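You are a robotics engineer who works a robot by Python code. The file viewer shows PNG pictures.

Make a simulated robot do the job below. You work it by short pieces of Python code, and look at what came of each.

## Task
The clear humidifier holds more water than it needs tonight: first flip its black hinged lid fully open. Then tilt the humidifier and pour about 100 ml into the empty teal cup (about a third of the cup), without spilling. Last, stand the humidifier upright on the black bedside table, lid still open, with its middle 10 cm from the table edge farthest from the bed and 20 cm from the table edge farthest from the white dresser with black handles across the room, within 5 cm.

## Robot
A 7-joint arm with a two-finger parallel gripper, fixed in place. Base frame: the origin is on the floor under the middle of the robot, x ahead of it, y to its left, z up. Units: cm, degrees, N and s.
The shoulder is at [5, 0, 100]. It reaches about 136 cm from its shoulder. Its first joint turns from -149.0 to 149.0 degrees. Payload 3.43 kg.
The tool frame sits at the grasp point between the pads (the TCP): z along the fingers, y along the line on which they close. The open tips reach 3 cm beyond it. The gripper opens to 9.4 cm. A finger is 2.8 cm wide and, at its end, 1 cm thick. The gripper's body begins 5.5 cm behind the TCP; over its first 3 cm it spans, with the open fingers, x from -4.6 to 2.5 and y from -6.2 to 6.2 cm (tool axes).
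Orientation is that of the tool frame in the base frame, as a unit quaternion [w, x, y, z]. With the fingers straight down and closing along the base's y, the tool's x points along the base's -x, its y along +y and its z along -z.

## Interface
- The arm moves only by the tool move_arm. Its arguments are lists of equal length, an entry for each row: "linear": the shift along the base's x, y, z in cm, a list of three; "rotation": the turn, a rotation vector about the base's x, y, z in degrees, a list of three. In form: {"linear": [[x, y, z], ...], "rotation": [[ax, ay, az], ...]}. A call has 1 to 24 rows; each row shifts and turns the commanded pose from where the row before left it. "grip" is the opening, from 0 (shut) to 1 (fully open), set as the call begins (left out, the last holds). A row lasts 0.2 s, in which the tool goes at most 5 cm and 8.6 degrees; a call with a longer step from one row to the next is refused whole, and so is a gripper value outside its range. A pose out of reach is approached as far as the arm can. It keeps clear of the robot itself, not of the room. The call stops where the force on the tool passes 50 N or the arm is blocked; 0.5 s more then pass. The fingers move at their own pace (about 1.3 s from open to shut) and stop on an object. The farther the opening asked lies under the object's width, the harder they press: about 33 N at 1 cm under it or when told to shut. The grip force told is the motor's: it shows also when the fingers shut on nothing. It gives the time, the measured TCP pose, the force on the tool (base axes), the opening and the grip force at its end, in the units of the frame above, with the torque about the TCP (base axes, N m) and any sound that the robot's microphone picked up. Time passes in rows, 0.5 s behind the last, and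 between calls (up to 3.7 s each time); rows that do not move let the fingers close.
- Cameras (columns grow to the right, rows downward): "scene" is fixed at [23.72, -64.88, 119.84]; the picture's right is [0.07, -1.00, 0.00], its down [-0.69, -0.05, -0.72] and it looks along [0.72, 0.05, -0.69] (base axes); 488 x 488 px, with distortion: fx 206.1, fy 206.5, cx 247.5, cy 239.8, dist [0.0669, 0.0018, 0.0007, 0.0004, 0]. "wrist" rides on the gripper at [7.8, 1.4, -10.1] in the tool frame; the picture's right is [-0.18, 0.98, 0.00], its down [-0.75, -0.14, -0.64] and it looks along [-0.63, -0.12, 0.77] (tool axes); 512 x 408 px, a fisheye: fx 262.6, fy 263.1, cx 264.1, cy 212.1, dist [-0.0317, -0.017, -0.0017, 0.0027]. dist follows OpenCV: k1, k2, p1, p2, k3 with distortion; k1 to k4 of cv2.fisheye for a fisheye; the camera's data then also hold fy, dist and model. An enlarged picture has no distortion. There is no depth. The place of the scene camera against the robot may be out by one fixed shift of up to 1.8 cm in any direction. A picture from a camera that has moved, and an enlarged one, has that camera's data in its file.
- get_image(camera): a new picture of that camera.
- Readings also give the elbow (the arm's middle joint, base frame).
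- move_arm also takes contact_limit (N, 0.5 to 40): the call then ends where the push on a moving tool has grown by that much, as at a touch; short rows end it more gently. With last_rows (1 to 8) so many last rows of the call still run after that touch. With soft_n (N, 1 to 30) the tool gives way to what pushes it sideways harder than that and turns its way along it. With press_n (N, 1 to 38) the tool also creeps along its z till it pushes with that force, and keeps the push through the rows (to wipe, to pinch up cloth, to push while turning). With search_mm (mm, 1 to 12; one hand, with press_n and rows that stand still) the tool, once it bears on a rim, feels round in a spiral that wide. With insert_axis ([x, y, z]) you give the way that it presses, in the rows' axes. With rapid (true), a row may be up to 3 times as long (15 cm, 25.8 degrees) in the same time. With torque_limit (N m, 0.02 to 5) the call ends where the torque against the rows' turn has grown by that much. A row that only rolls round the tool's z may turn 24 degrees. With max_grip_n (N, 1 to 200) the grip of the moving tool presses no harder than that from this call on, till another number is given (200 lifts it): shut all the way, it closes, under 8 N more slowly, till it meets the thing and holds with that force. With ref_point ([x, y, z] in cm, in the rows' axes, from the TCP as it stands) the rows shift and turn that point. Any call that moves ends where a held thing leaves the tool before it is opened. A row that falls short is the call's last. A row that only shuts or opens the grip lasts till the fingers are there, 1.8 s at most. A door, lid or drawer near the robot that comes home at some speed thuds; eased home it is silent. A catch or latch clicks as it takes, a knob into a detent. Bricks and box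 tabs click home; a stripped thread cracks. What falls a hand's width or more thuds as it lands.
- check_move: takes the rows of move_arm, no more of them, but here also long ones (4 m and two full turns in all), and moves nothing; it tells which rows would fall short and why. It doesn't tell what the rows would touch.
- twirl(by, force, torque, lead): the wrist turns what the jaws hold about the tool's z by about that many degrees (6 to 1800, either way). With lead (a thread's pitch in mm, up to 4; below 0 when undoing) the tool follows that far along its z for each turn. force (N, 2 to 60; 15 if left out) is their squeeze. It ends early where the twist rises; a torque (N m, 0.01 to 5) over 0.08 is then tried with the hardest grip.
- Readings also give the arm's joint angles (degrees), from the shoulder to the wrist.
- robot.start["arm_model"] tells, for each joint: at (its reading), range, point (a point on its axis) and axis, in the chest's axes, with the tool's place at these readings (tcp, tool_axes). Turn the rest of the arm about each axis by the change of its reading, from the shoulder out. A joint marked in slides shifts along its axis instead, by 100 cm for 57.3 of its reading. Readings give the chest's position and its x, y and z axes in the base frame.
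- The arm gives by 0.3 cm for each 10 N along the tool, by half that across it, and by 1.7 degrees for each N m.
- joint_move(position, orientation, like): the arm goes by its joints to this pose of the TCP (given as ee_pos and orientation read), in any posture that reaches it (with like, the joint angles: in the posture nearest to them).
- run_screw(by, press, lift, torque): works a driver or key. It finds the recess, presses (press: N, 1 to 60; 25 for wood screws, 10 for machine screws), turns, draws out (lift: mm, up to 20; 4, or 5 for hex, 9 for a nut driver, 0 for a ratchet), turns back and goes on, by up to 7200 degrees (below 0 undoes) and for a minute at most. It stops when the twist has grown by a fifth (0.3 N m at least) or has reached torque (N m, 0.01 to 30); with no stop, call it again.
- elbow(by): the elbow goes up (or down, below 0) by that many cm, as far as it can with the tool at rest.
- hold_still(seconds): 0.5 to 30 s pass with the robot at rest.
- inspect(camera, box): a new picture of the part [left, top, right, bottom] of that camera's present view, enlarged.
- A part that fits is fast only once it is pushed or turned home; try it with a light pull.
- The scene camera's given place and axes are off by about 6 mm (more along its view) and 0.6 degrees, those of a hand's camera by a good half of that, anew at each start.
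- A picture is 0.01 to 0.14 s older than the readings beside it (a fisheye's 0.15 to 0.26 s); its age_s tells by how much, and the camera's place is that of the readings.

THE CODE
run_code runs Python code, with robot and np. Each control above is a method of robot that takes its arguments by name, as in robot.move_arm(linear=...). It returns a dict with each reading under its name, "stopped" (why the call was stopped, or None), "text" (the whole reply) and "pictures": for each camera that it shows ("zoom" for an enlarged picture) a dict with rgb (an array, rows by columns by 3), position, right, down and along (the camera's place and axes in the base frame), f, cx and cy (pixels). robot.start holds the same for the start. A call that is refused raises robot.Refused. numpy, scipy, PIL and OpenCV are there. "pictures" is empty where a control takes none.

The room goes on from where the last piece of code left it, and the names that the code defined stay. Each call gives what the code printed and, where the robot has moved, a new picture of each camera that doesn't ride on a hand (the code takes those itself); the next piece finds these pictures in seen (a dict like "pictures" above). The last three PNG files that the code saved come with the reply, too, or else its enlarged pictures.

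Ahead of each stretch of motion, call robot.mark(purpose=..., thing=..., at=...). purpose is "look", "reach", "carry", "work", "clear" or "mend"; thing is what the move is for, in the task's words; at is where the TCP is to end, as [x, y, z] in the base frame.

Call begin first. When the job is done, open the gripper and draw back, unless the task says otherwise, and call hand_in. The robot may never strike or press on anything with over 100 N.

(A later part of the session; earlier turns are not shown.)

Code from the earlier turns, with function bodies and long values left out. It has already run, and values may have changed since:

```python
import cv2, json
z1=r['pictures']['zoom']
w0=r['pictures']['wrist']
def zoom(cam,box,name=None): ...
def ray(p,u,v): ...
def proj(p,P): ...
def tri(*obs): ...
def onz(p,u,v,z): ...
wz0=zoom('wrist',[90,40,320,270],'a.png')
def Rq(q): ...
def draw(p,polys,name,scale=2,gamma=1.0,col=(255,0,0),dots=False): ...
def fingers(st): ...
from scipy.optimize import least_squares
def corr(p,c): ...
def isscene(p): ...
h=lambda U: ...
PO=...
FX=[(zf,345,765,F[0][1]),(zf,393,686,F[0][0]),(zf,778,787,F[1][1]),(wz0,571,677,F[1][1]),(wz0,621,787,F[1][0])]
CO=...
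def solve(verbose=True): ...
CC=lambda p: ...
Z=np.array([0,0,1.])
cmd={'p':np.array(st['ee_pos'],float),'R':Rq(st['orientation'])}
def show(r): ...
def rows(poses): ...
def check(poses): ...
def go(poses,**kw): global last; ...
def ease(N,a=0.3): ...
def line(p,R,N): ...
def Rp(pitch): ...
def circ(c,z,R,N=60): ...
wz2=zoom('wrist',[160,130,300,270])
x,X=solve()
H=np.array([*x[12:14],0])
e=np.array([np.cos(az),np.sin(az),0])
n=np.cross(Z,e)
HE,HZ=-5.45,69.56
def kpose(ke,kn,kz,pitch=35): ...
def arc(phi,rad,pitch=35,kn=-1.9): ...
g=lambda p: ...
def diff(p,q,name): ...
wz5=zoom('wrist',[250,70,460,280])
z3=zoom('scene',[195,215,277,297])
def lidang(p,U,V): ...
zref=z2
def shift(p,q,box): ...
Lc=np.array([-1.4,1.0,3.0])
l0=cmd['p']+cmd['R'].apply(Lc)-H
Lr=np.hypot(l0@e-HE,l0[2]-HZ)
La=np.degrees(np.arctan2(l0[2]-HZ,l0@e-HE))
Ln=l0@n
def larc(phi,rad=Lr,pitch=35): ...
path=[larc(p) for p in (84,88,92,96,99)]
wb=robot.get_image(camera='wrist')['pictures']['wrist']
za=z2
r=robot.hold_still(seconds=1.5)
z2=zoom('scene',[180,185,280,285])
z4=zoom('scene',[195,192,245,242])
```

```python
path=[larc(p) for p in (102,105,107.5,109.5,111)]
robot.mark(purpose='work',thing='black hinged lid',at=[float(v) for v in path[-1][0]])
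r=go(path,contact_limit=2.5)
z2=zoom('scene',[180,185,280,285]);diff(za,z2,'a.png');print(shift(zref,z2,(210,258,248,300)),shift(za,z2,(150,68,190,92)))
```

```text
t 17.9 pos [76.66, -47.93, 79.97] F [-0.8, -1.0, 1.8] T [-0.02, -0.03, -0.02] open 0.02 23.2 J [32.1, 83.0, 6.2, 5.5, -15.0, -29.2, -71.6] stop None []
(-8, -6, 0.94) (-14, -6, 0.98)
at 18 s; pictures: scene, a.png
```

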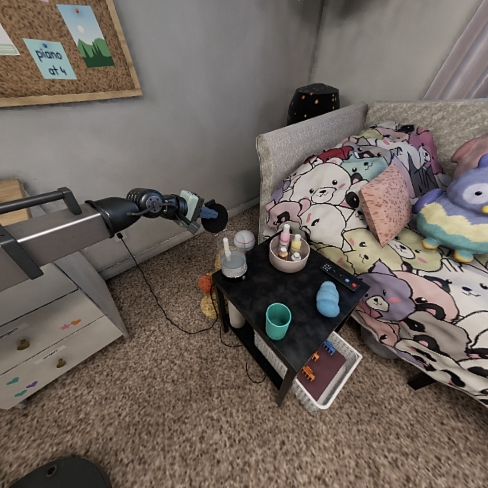

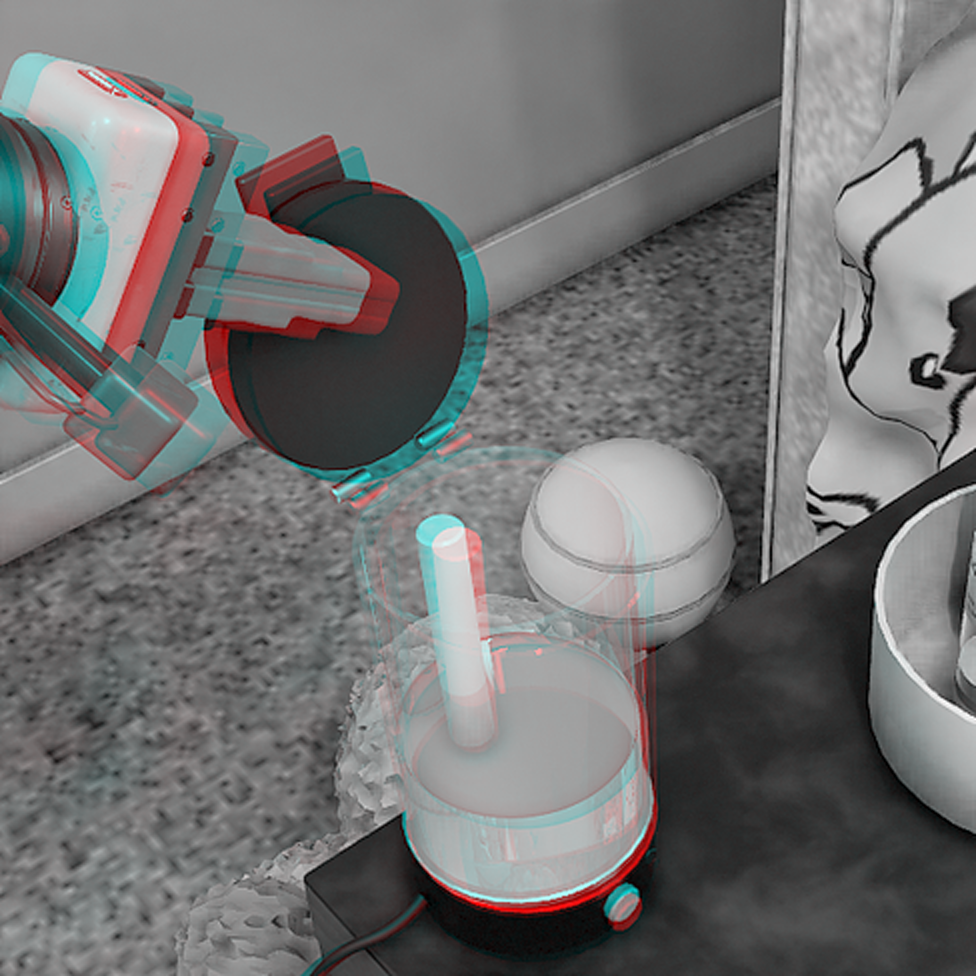

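```python
path=[larc(p) for p in (109,106.5,104,101.5,97,90)]
robot.mark(purpose='clear',thing='black hinged lid',at=[float(v) for v in path[-1][0]])
r=go(path)
q=cmd['p']-H;e0,n0,zz=q@e,q@n,q[2];print(e0,n0,zz)
N=11;path=[]
for s in ease(N):
    se=1-(1-s)**3
    path.append((H+e0*(1-se)*e+(n0+(4.93-n0)*s)*n+(zz+(74.0-zz)*s**2)*Z,Rp(35+55*s)))
robot.mark(purpose='reach',thing='rim of the humidifier',at=[float(v) for v in path[-1][0]])
r=go(path,grip=0.36)
z2=zoom('scene',[180,185,280,285]);diff(za,z2,'a.png')
w2=robot.get_image(camera='wrist')['pictures']['wrist']
draw(CC(w2),[circ(H,54.21,5.15),circ(H,69.3,5.1)],'b.png',gamma=0.7,dots=True)
wz6=zoom('wrist',[215,20,455,260]);draw(CC(wz6),[],'c.png',gamma=0.8)
```

```text
t 19.5 pos [74.4, -50.06, 80.37] F [-1.0, -1.7, 0.0] T [0.0, 0.02, 0.0] open 0.02 22.8 J [34.6, 83.4, 6.1, 5.3, -10.7, -29.0, -76.8] stop None []
-4.049999999999998 -3.538474093926733 80.41208101265217
t 22.0 pos [78.37, -58.85, 74.21] F [-0.3, -0.3, 0.9] T [-0.01, 0.0, 0.03] open 3.4 0.0 J [38.7, 86.4, 13.0, 12.3, -0.2, -86.2, -87.6] stop None []
at 22 s; pictures: scene, a.png, b.png, c.png
```

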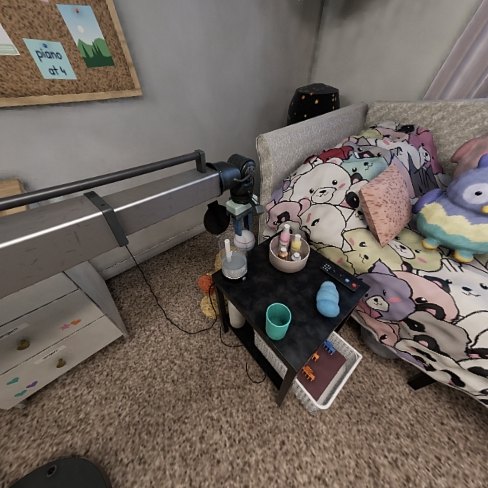

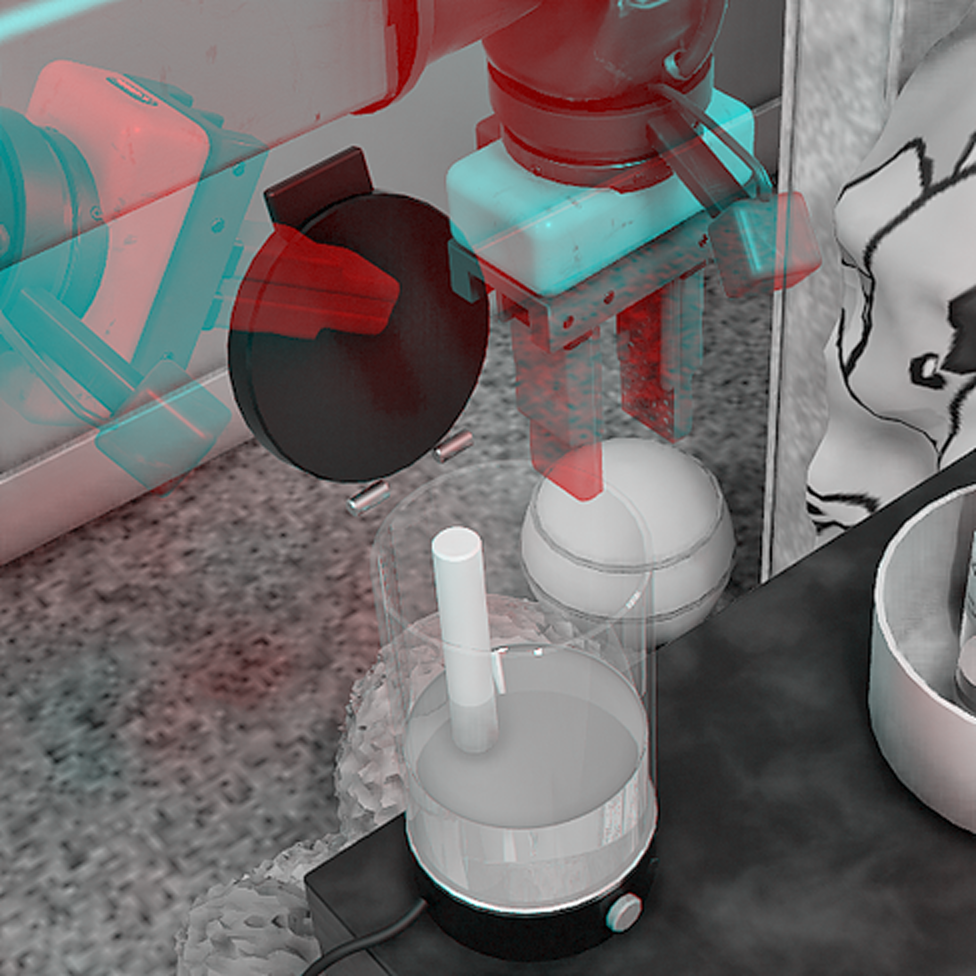

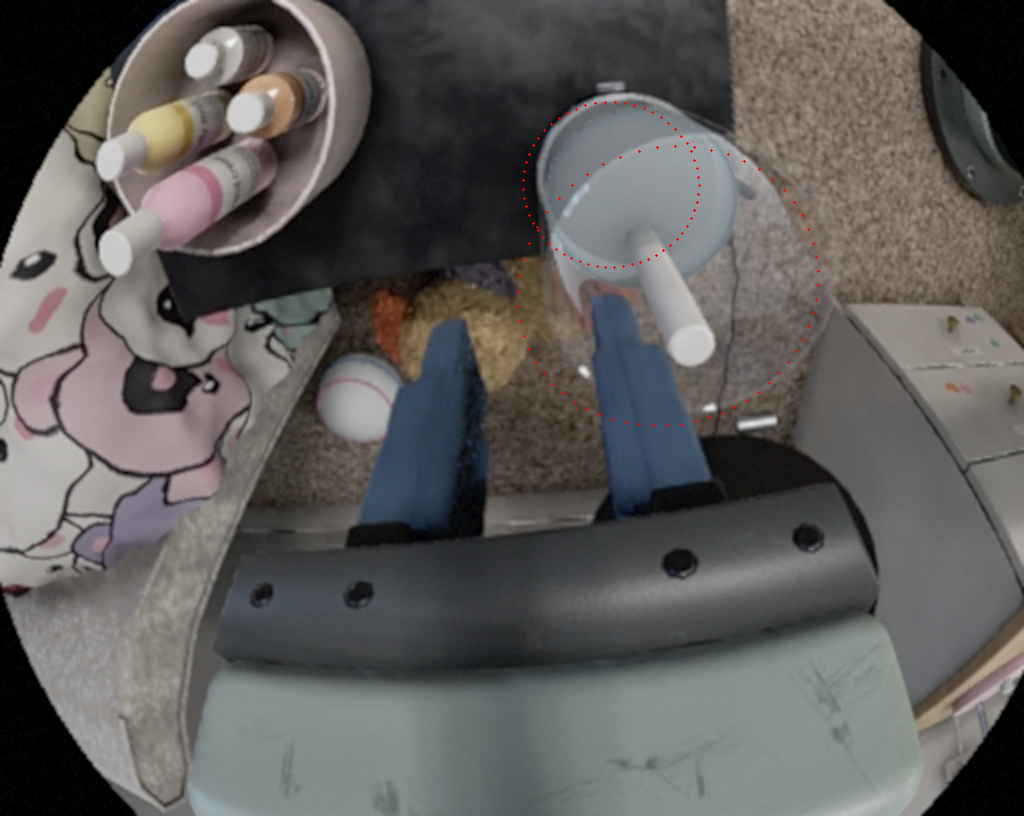

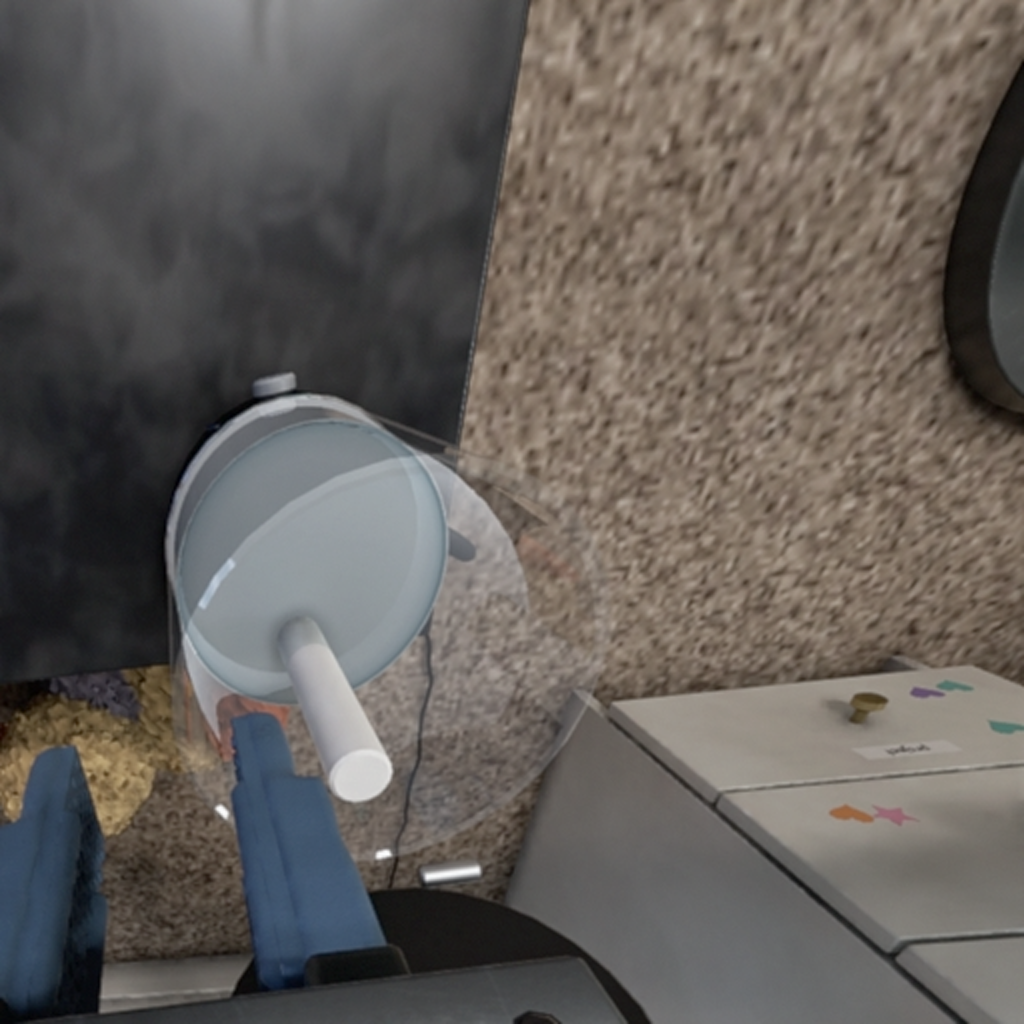

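```python
r=robot.get_image(camera='wrist');w2=r['pictures']['wrist'];print(r['text'])
wz6=zoom('wrist',[255,35,440,220])
def enh(p,name,polys=[],clip=4.0):
    lab=cv2.cvtColor(p['rgb'],cv2.COLOR_RGB2LAB);lab[...,0]=cv2.createCLAHE(clip,(4,4)).apply(lab[...,0])
    q=dict(CC(p));q['rgb']=cv2.cvtColor(lab,cv2.COLOR_LAB2RGB);draw(q,polys,name,dots=True)
enh(wz6,'a.png',[circ(H,54.21,5.15),circ(H,69.3,5.1)],2.0)
wz7=zoom('wrist',[35,10,195,170]);draw(wz7,[],'b.png',gamma=0.8)
z5=zoom('scene',[210,222,270,282]);enh(z5,'c.png',[circ(H,54.21,5.15),circ(H,69.3,5.1)],2.0)
```

```text
taken
at 22 s; pictures: a.png, b.png, c.png
```

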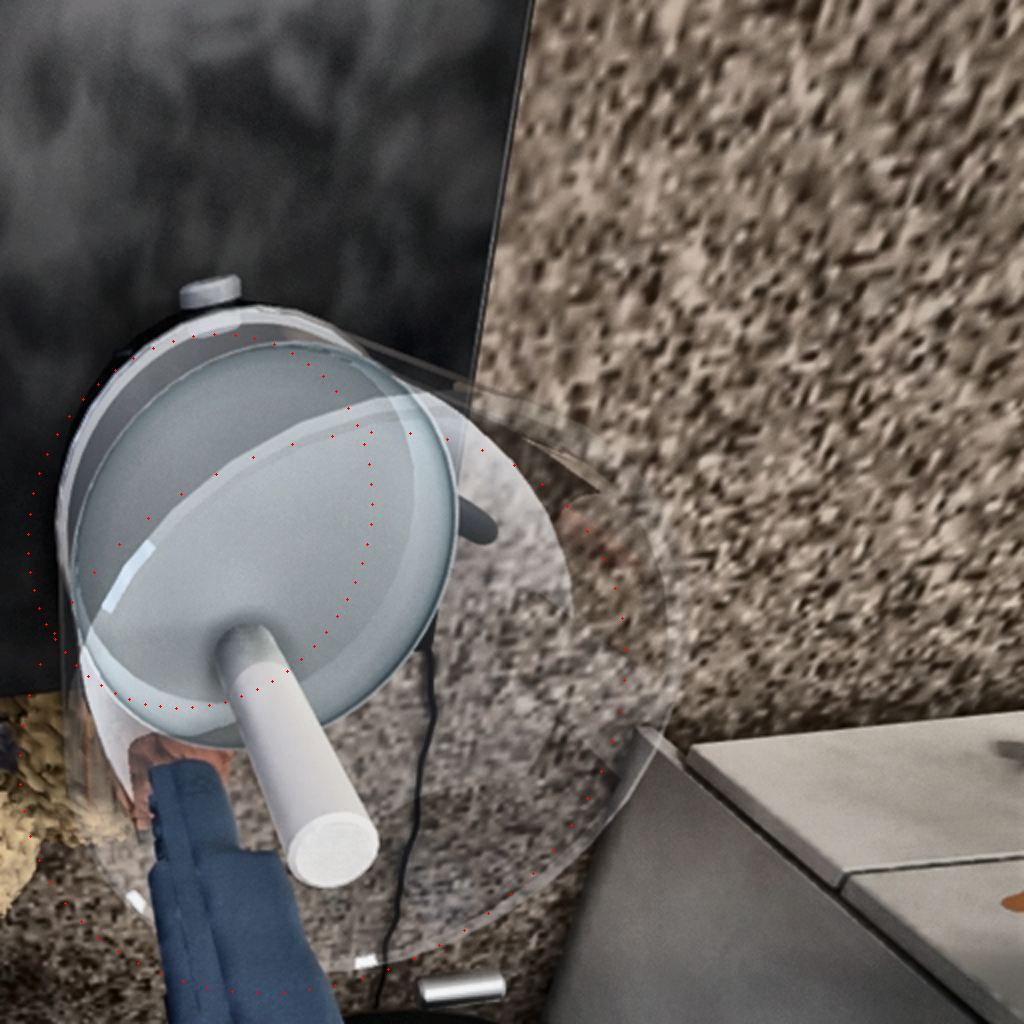

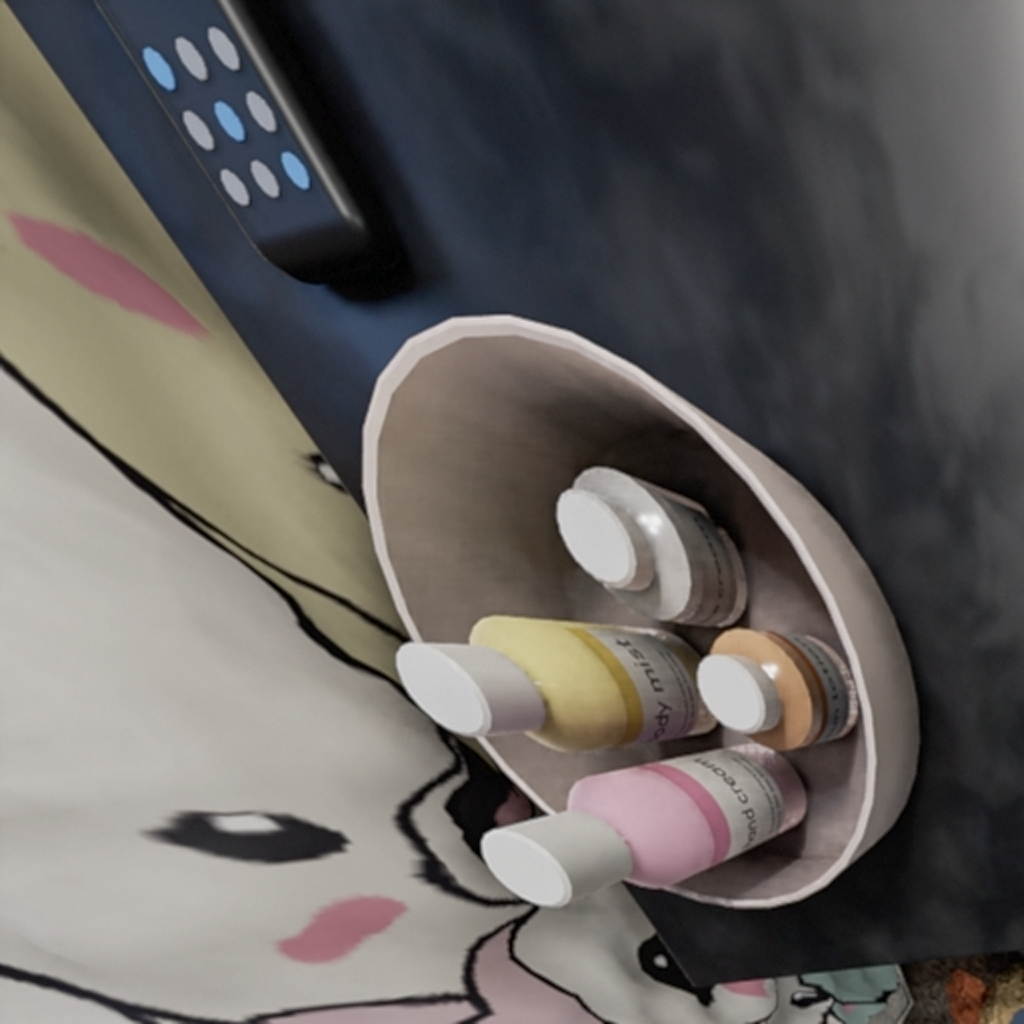

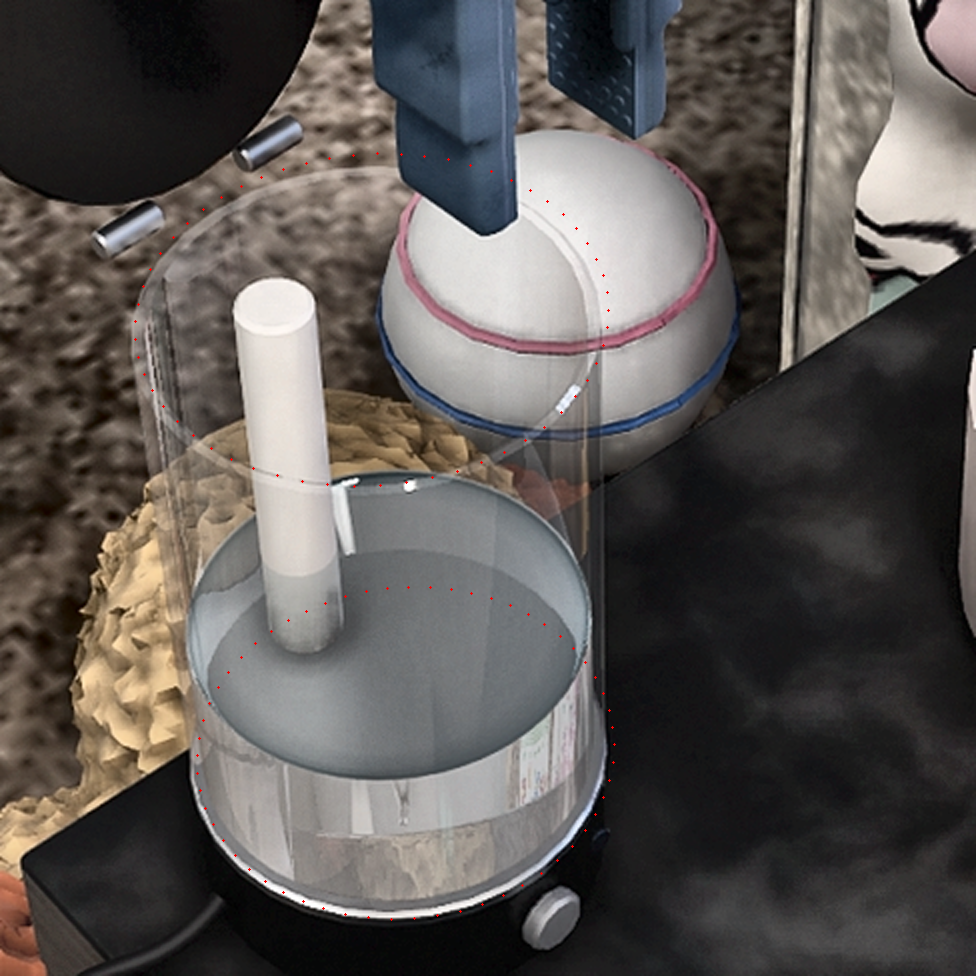

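```python
r=robot.hold_still(seconds=2.0);show(r);st2=r
wz6=zoom('wrist',[255,35,440,220])
enh(wz6,'a.png',[circ(H,54.21,5.15),circ(H,69.3,5.1)],2.0)
wz7=zoom('wrist',[35,10,195,170]);draw(CC(wz7),[[X[k]] for k in('pink','yel','org','wh','key')],'b.png',gamma=0.8)
```

```text
t 24.0 pos [78.36, -58.84, 74.22] F [-0.5, 0.6, 0.4] T [0.0, 0.0, 0.01] open 3.4 0.0 J [38.7, 86.4, 13.0, 12.3, -0.2, -86.1, -87.6] stop None [('mean force', [0.0, -0.01, -0.24])]
at 24 s; pictures: scene, a.png, b.png
```

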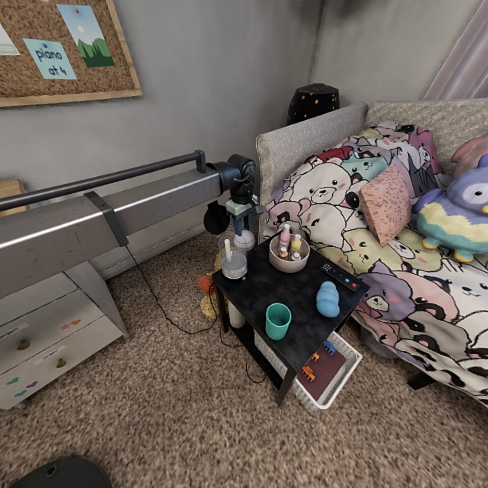

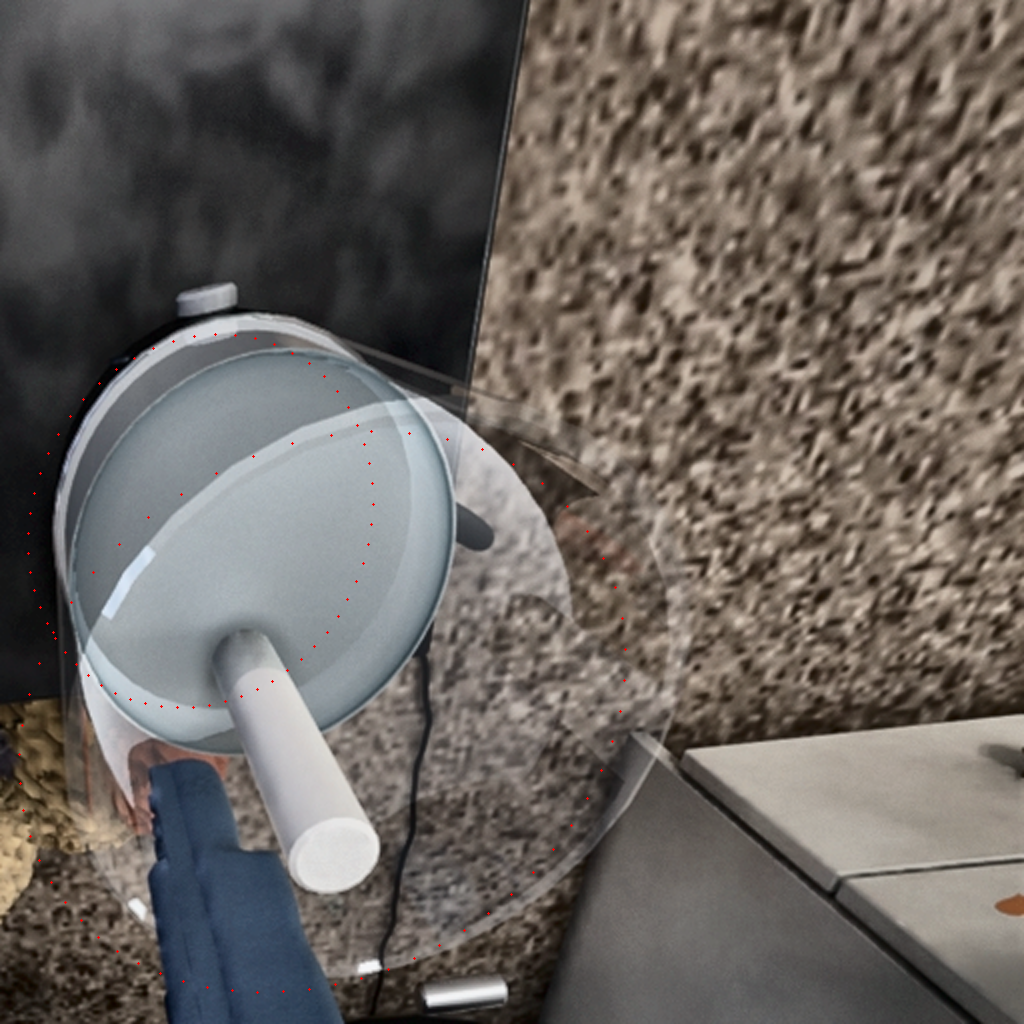

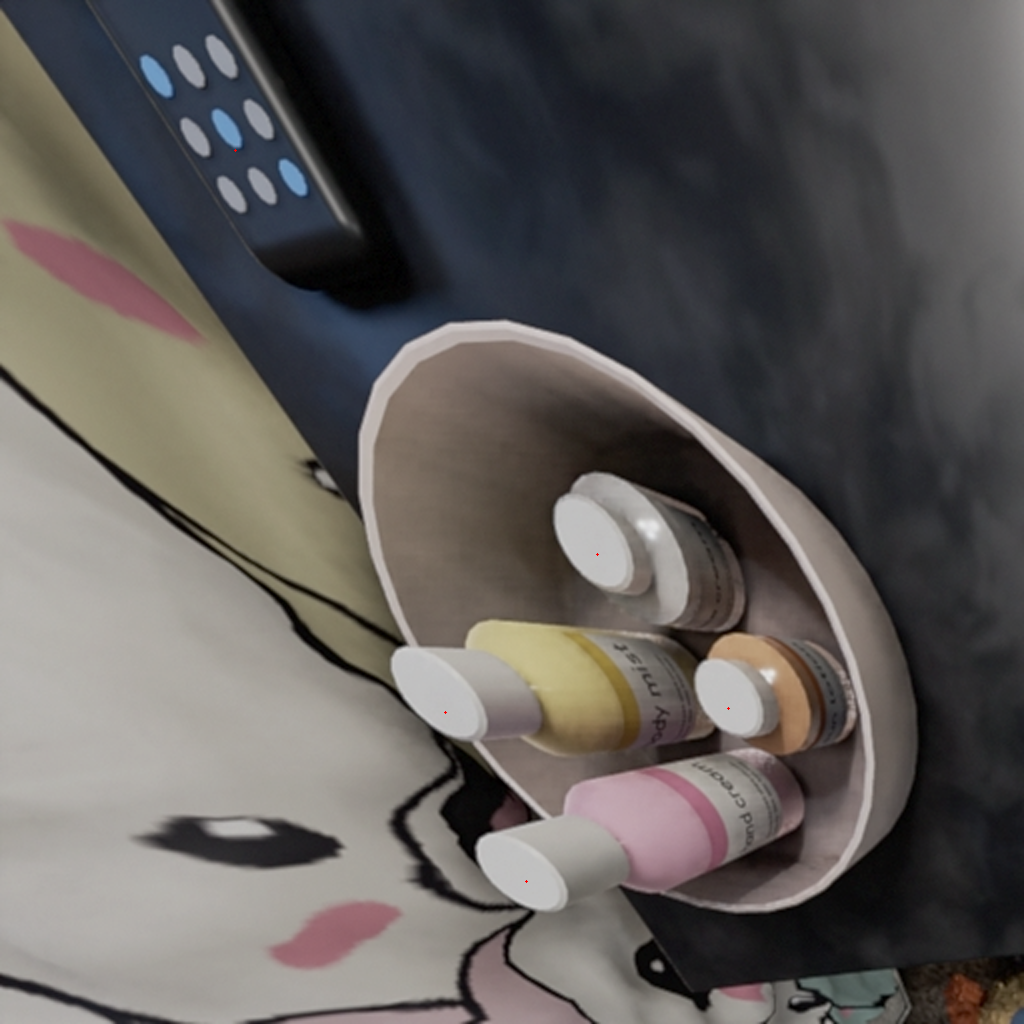

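```python
PO['pink'].append((wz7,520,871));PO['yel'].append((wz7,437,693));PO['org'].append((wz7,728,698));PO['wh'].append((wz7,593,541));PO['key'].append((wz7,227,128))
PO['wick']=[(wz6,334,856),(z5,275,303)]
PO['D']=[(wz7,693,992),(wz0,670,930)]
CO['trim']=('h',[(wz6,[(100,613),(150,542),(220,472),(300,426),(390,401),(685,660),(635,795),(590,853),(520,910),(440,955),(370,974),(135,920)]),(z5,[(350,168),(250,192),(180,237),(140,340),(160,415),(250,475),(410,492),(500,460),(578,402),(603,320),(570,235)])],69.2,5.0)
CO['ring'][1].append((wz6,[(52,530),(68,450),(110,382),(170,331),(250,312),(310,323)]))
CO['water'][1].append((wz6,[(290,350),(200,372),(120,440),(74,560),(90,670),(150,735),(230,752),(340,720),(420,642),(455,530),(425,415),(360,363)]))
CO['water'][1].append((z5,[(390,472),(250,520),(188,625),(230,720),(380,779),(520,742),(592,630),(540,520)]))
def solve2(groups):
    pk=list(PO);ck=list(CO);G=len(groups)
    x0=[0]*12+[75,-55.5,53.5,-72,51]
    for k in pk: x0+=list(tri(*[(p,*h((u,v))) for p,u,v in PO[k]])[0])
    for k in ck: x0+=[CO[k][2],CO[k][3]]
    x0+=[0]*6*G
    def res(x):
        cs,cw=x[:6],x[6:12];cache={};gx=x[len(x)-6*G:].reshape(G,6)
        def C(p):
            if id(p) not in cache:
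                c=cs
                if not isscene(p): c=cw+gx[int(np.argmin([np.linalg.norm(p['position']-q['position']) for q,_ in groups]))]
                cache[id(p)]=corr(p,c)
            return cache[id(p)]
        r=list(cs/np.array([.9,.9,1,.5,.5,.5]))+list(cw/np.array([.25,.25,.3,.3,.3,.3]))
        for (q,s),c in zip(groups,gx): r+=list(c/(s*np.array([.08,.08,.08,.15,.15,.15])))
        X={k:x[17+3*i:20+3*i] for i,k in enumerate(pk)}
        for k in pk:
            for p,u,v in PO[k]:
                o,d=ray(C(p),*h((u,v)));ee=X[k]-o;r+=list((ee-d*(ee@d))/0.07)
        for p,u,v,Q in FX:
            o,d=ray(C(p) if isscene(p) else corr(p,cw),*h((u,v)));ee=Q-o;r+=list((ee-d*(ee@d))/0.12)
        for k in 'ABCD': r.append((X[k][2]-x[16])/0.05)
        r.append(((X['A']-X['B'])@(X['C']-X['B']))/45/0.1)
        m=17+3*len(pk)
        for i,k in enumerate(ck):
            z,R=x[m+2*i:m+2*i+2];c=x[12:14] if CO[k][0]=='h' else x[14:16]
            for p,L in CO[k][1]:
                for uv in L: r.append((np.linalg.norm(onz(C(p),*h(uv),z)[:2]-c)-R)/0.08)
            if k in('bot','cbot'): r.append((z-x[16])/0.1)
        return np.array(r)
    s=least_squares(res,np.array(x0,float),loss='soft_l1',f_scale=2);x=s.x
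    sd=np.sqrt(np.diag(np.linalg.inv(s.jac.T@s.jac)))
    X={k:x[17+3*i:20+3*i] for i,k in enumerate(pk)};m=17+3*len(pk)
    print('cost',s.cost,len(s.fun));print('cs',x[:6],'cw',x[6:12]);print(x[len(x)-6*G:].reshape(G,6));print('hum',x[12:14],'cup',x[14:16],'zt',x[16],'sd',sd[12:17])
    for k in pk: print(k,X[k])
    for i,k in enumerate(ck): print(k,x[m+2*i:m+2*i+2])
    return x,X
x,X=solve2([(w0,1),(wz2,2.5),(wz6,1)]);cs,cw=x[:6],x[6:12]
```

```text
cost 43.80513445594878 345
cs [-0.22 -0.21  0.31 -0.3  -0.5  -0.18] cw [-0.   -0.16  0.1  -0.1  -0.24  0.18]
[[-0.01 -0.02  0.03 -0.    0.1  -0.13]
 [-0.07  0.19 -0.38 -0.13 -0.55  0.51]
 [-0.04  0.    0.01 -0.03 -0.14  0.08]]
hum [ 74.18 -55.54] cup [ 53.07 -71.24] zt 52.032805692701594 sd [0.13 0.09 0.15 0.13 0.23]
A [ 72.54 -46.17  52.02]
B [ 42.02 -76.87  52.04]
C [  71.9  -106.67   52.03]
nozzle [ 76.07 -53.26  71.47]
t1 [ 68.69 -59.15  70.82]
t2 [ 71.59 -61.62  70.84]
red [ 70.49 -99.66  54.56]
blue [ 72.41 -97.78  54.46]
pink [ 86.78 -75.01  67.42]
hinge [ 75.62 -49.61  70.21]
button [ 70.63 -59.76  53.72]
t1b [ 68.79 -59.16  70.35]
yel [ 85.12 -79.54  64.  ]
org [ 81.33 -74.37  59.91]
wh [ 80.2  -79.55  58.5 ]
key [ 78.56 -91.86  53.92]
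wick [ 76.27 -53.07  68.04]
D [102.74 -76.25  52.04]
lid [71.26  5.1 ]
ring [55.33  5.03]
bot [52.09  4.97]
water [60.14  4.65]
rim [62.09  3.57]
cbot [52.02  3.25]
trim [69.77  4.95]
at 24 s; pictures: none, as the robot has not moved
```

```python
PO['A']+= [(wz5,850,640),(wb,964,215)];PO['org'].append((wz5,51,110));PO['wick'].append((wb,728,175));PO['pink'].append((wb,437,27))
x,X=solve2([(w0,1),(wz2,2.5),(wz6,1),(wz5,1),(wb,1.3)]);cs,cw=x[:6],x[6:12]
H=np.array([*x[12:14],0])
enh(wb,'a.png',[circ(H,69.7,4.95),[X['A']],[X['wick']],[X['pink']],[X['D']]],2.0)
enh(z5,'b.png',[circ(H,69.7,4.95)]+[np.linspace(f[i],f[i+1],12) for f in fingers(st2) for i in range(7)],2.0)
```

```text
cost 48.82195437239169 372
cs [-0.29 -0.19  0.3  -0.29 -0.37 -0.1 ] cw [-0.05 -0.16  0.12 -0.18 -0.25  0.24]
[[ 0.01 -0.04  0.03  0.03  0.08 -0.08]
 [-0.02  0.14 -0.32  0.06 -0.53  0.52]
 [-0.07 -0.05  0.02  0.02 -0.19  0.05]
 [-0.04  0.06 -0.05 -0.1  -0.   -0.06]
 [ 0.02  0.06  0.05 -0.09  0.04  0.11]]
hum [ 74.25 -55.62] cup [ 53.08 -71.3 ] zt 51.87271681732622 sd [0.12 0.08 0.14 0.13 0.19]
A [ 72.71 -46.24  51.85]
B [ 42.02 -76.92  51.88]
C [  71.9  -106.87   51.86]
nozzle [ 76.14 -53.34  71.41]
t1 [ 68.74 -59.22  70.75]
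t2 [ 71.65 -61.71  70.76]
red [ 70.52 -99.85  54.39]
blue [ 72.45 -97.97  54.29]
pink [ 86.87 -75.16  67.31]
hinge [ 75.7  -49.68  70.14]
button [ 70.71 -59.84  53.6 ]
t1b [ 68.85 -59.24  70.27]
yel [ 85.21 -79.71  63.87]
org [ 81.42 -74.5   59.74]
wh [ 80.27 -79.7   58.36]
key [ 78.62 -92.05  53.76]
wick [ 76.31 -53.18  68.  ]
D [102.92 -76.44  51.88]
lid [71.19  5.1 ]
ring [55.24  5.04]
bot [51.95  4.95]
water [60.05  4.65]
rim [62.    3.58]
cbot [51.87  3.24]
trim [69.7   4.95]
at 24 s; pictures: a.png, b.png
```

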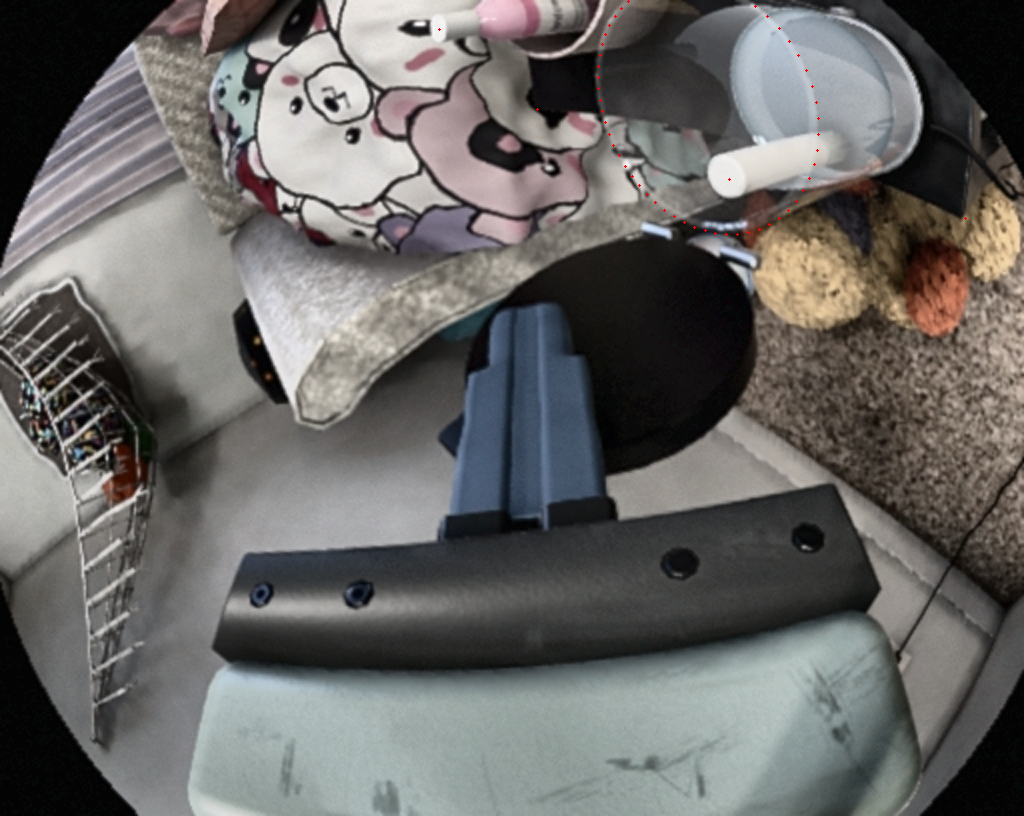

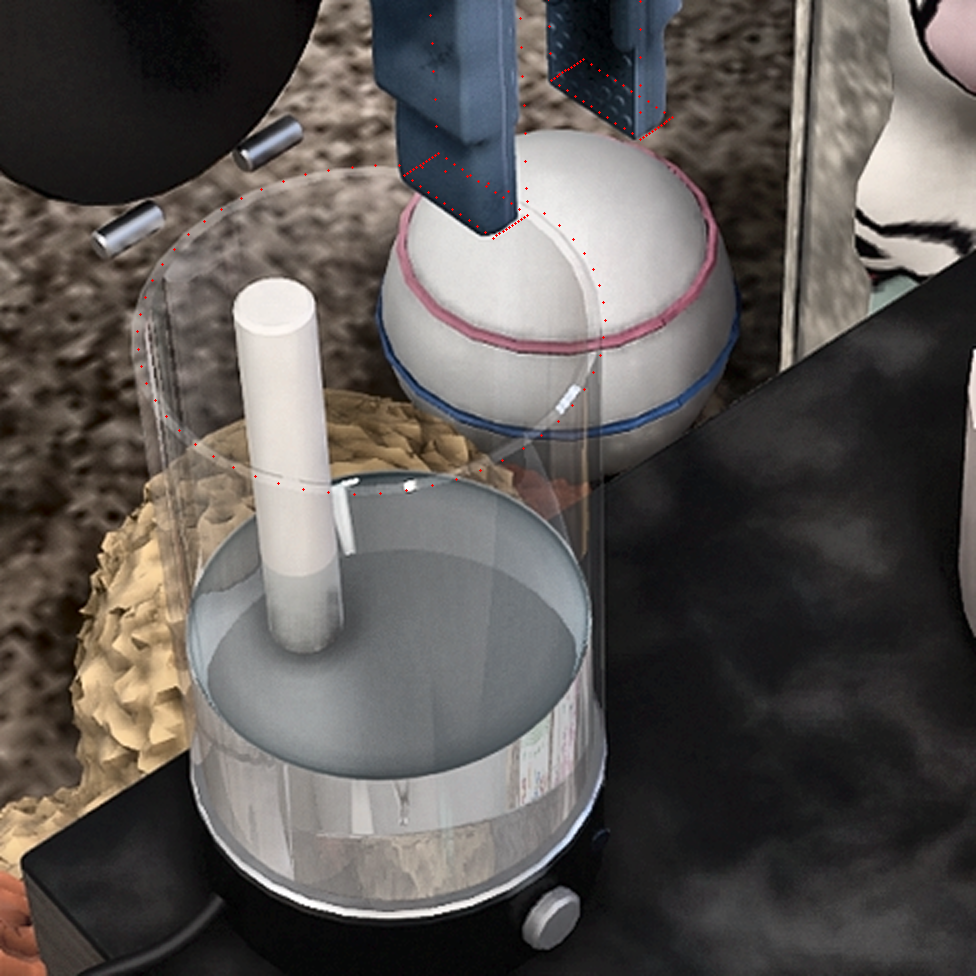

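```python
ZT=51.9;ZR=69.7;CUP=np.array([*x[14:16],62.0])
off=np.array(st2['ee_pos'])-cmd['p'];print(off,np.degrees((Rq(st2['orientation'])*cmd['R'].inv()).as_rotvec()))
G=H+4.72*n+66.7*Z;Gc=G-0.6*off
p0=cmd['p'].copy();path=[]
for s in ease(7):
    q=p0+(Gc-p0)*min(1,2.5*s);q[2]=p0[2]+(Gc[2]-p0[2])*s;path.append((q,Rp(90)))
robot.mark(purpose='reach',thing='wall of the humidifier',at=[float(v) for v in G])
r=go(path);q=np.array(r['ee_pos'])-H;print(q@e,q@n,q[2])
w3=robot.get_image(camera='wrist')['pictures']['wrist'];enh(w3,'a.png',[circ(H,69.7,4.95)],2.0)
z6=zoom('scene',[210,222,270,282]);diff(z5,z6,'b.png')
```

```text
[-0.16 -0.08  0.22] [-0.31 -0.14  0.13]
t 25.7 pos [77.72, -58.65, 66.66] F [1.1, 0.7, -0.9] T [-0.02, 0.0, 0.0] open 3.4 0.1 J [38.8, 81.8, 13.1, 12.3, -0.2, -81.6, -87.8] stop None []
-1.8511042073805766e-06 4.61054979100674 66.66
at 26 s; pictures: scene, a.png, b.png
```

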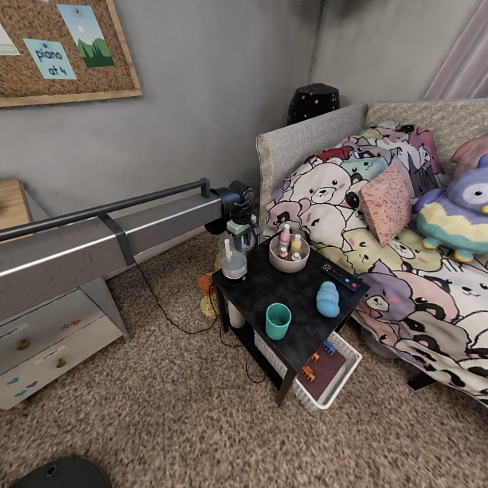

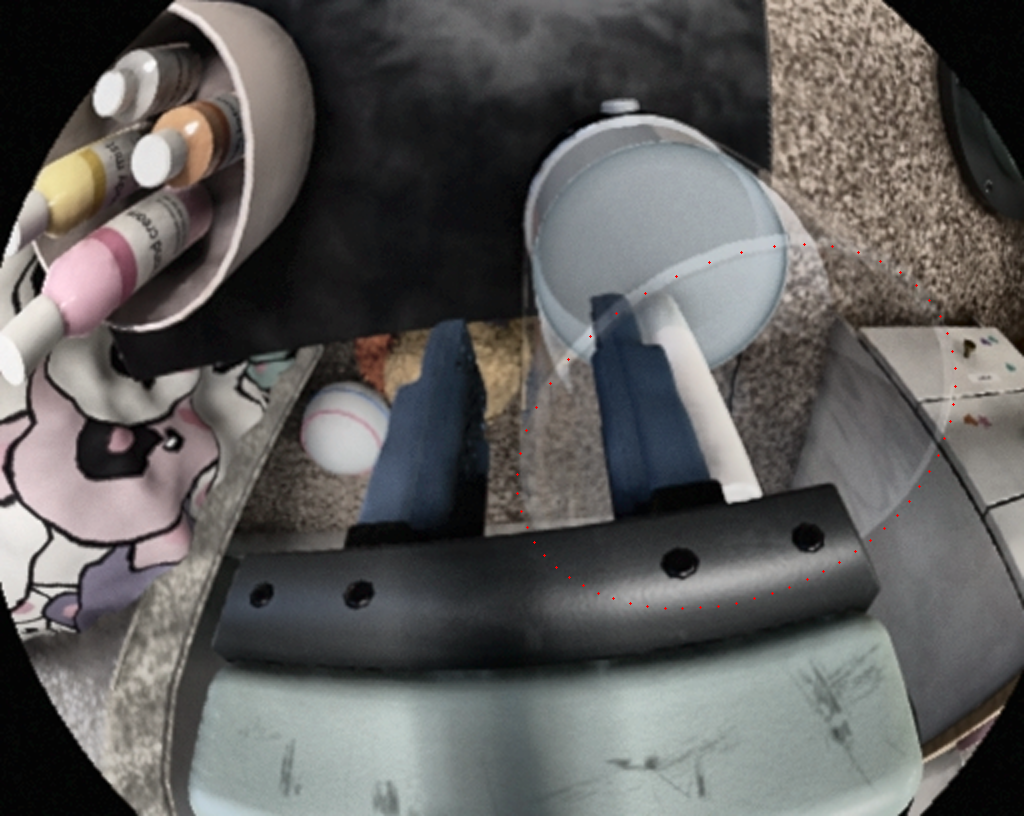

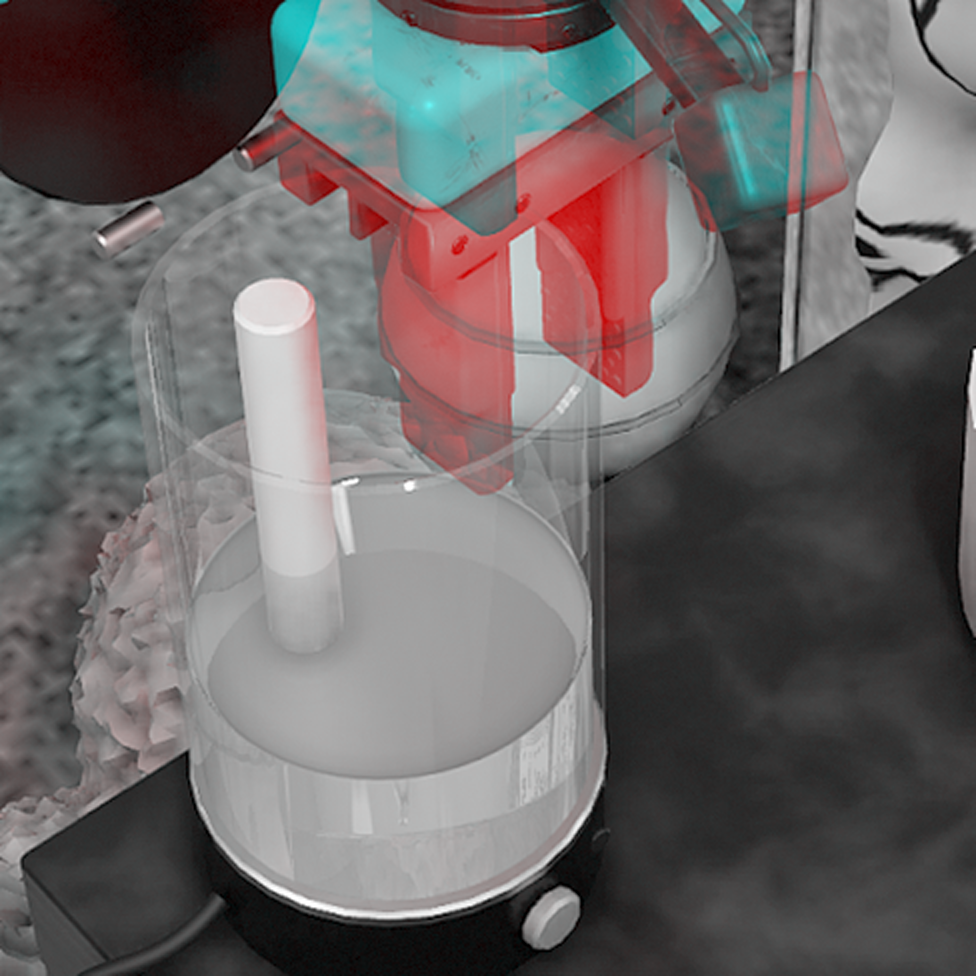

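```python
robot.mark(purpose='reach',thing='wall of the humidifier',at=[float(v) for v in G])
r=go([(cmd['p'],cmd['R'])],grip=0.0);stG=r
w4=robot.get_image(camera='wrist')['pictures']['wrist']
z6=zoom('scene',[210,222,270,282]);diff(z5,z6,'b.png')
if r['opening']<1.0 and np.linalg.norm(r['wrist_force'])<10:
    path=line(cmd['p']+4*Z,cmd['R'],6)
    robot.mark(purpose='carry',thing='humidifier',at=[float(v) for v in path[-1][0]])
    r=go(path)
    r=robot.hold_still(seconds=6.0);show(r);stL=r
    w5=robot.get_image(camera='wrist')['pictures']['wrist'];diff(w4,w5,'a.png')
    z7=zoom('scene',[105,190,305,390]);draw(z7,[],'c.png',gamma=0.7)
```

```text
t 26.7 pos [77.68, -58.65, 66.69] F [-1.3, 1.4, 0.8] T [-0.01, -0.02, 0.04] open 0.88 33.2 J [38.9, 81.9, 13.1, 12.4, 0.2, -82.0, -88.0] stop None [('mean force', [-0.77, 0.26, 0.29])]
t 28.2 pos [77.73, -58.72, 70.58] F [-0.9, 0.0, -7.5] T [-0.25, -0.25, 0.0] open 0.87 33.1 J [38.9, 84.3, 12.9, 12.2, 0.0, -83.9, -87.9] stop None []
t 34.2 pos [77.73, -58.72, 70.53] F [-0.9, 0.0, -7.7] T [-0.28, -0.25, 0.0] open 0.87 34.0 J [38.9, 84.2, 12.9, 12.2, 0.0, -83.9, -87.9] stop None [('mean force', [0.13, 0.04, -7.77])]
at 34 s; pictures: scene, b.png, a.png, c.png
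```

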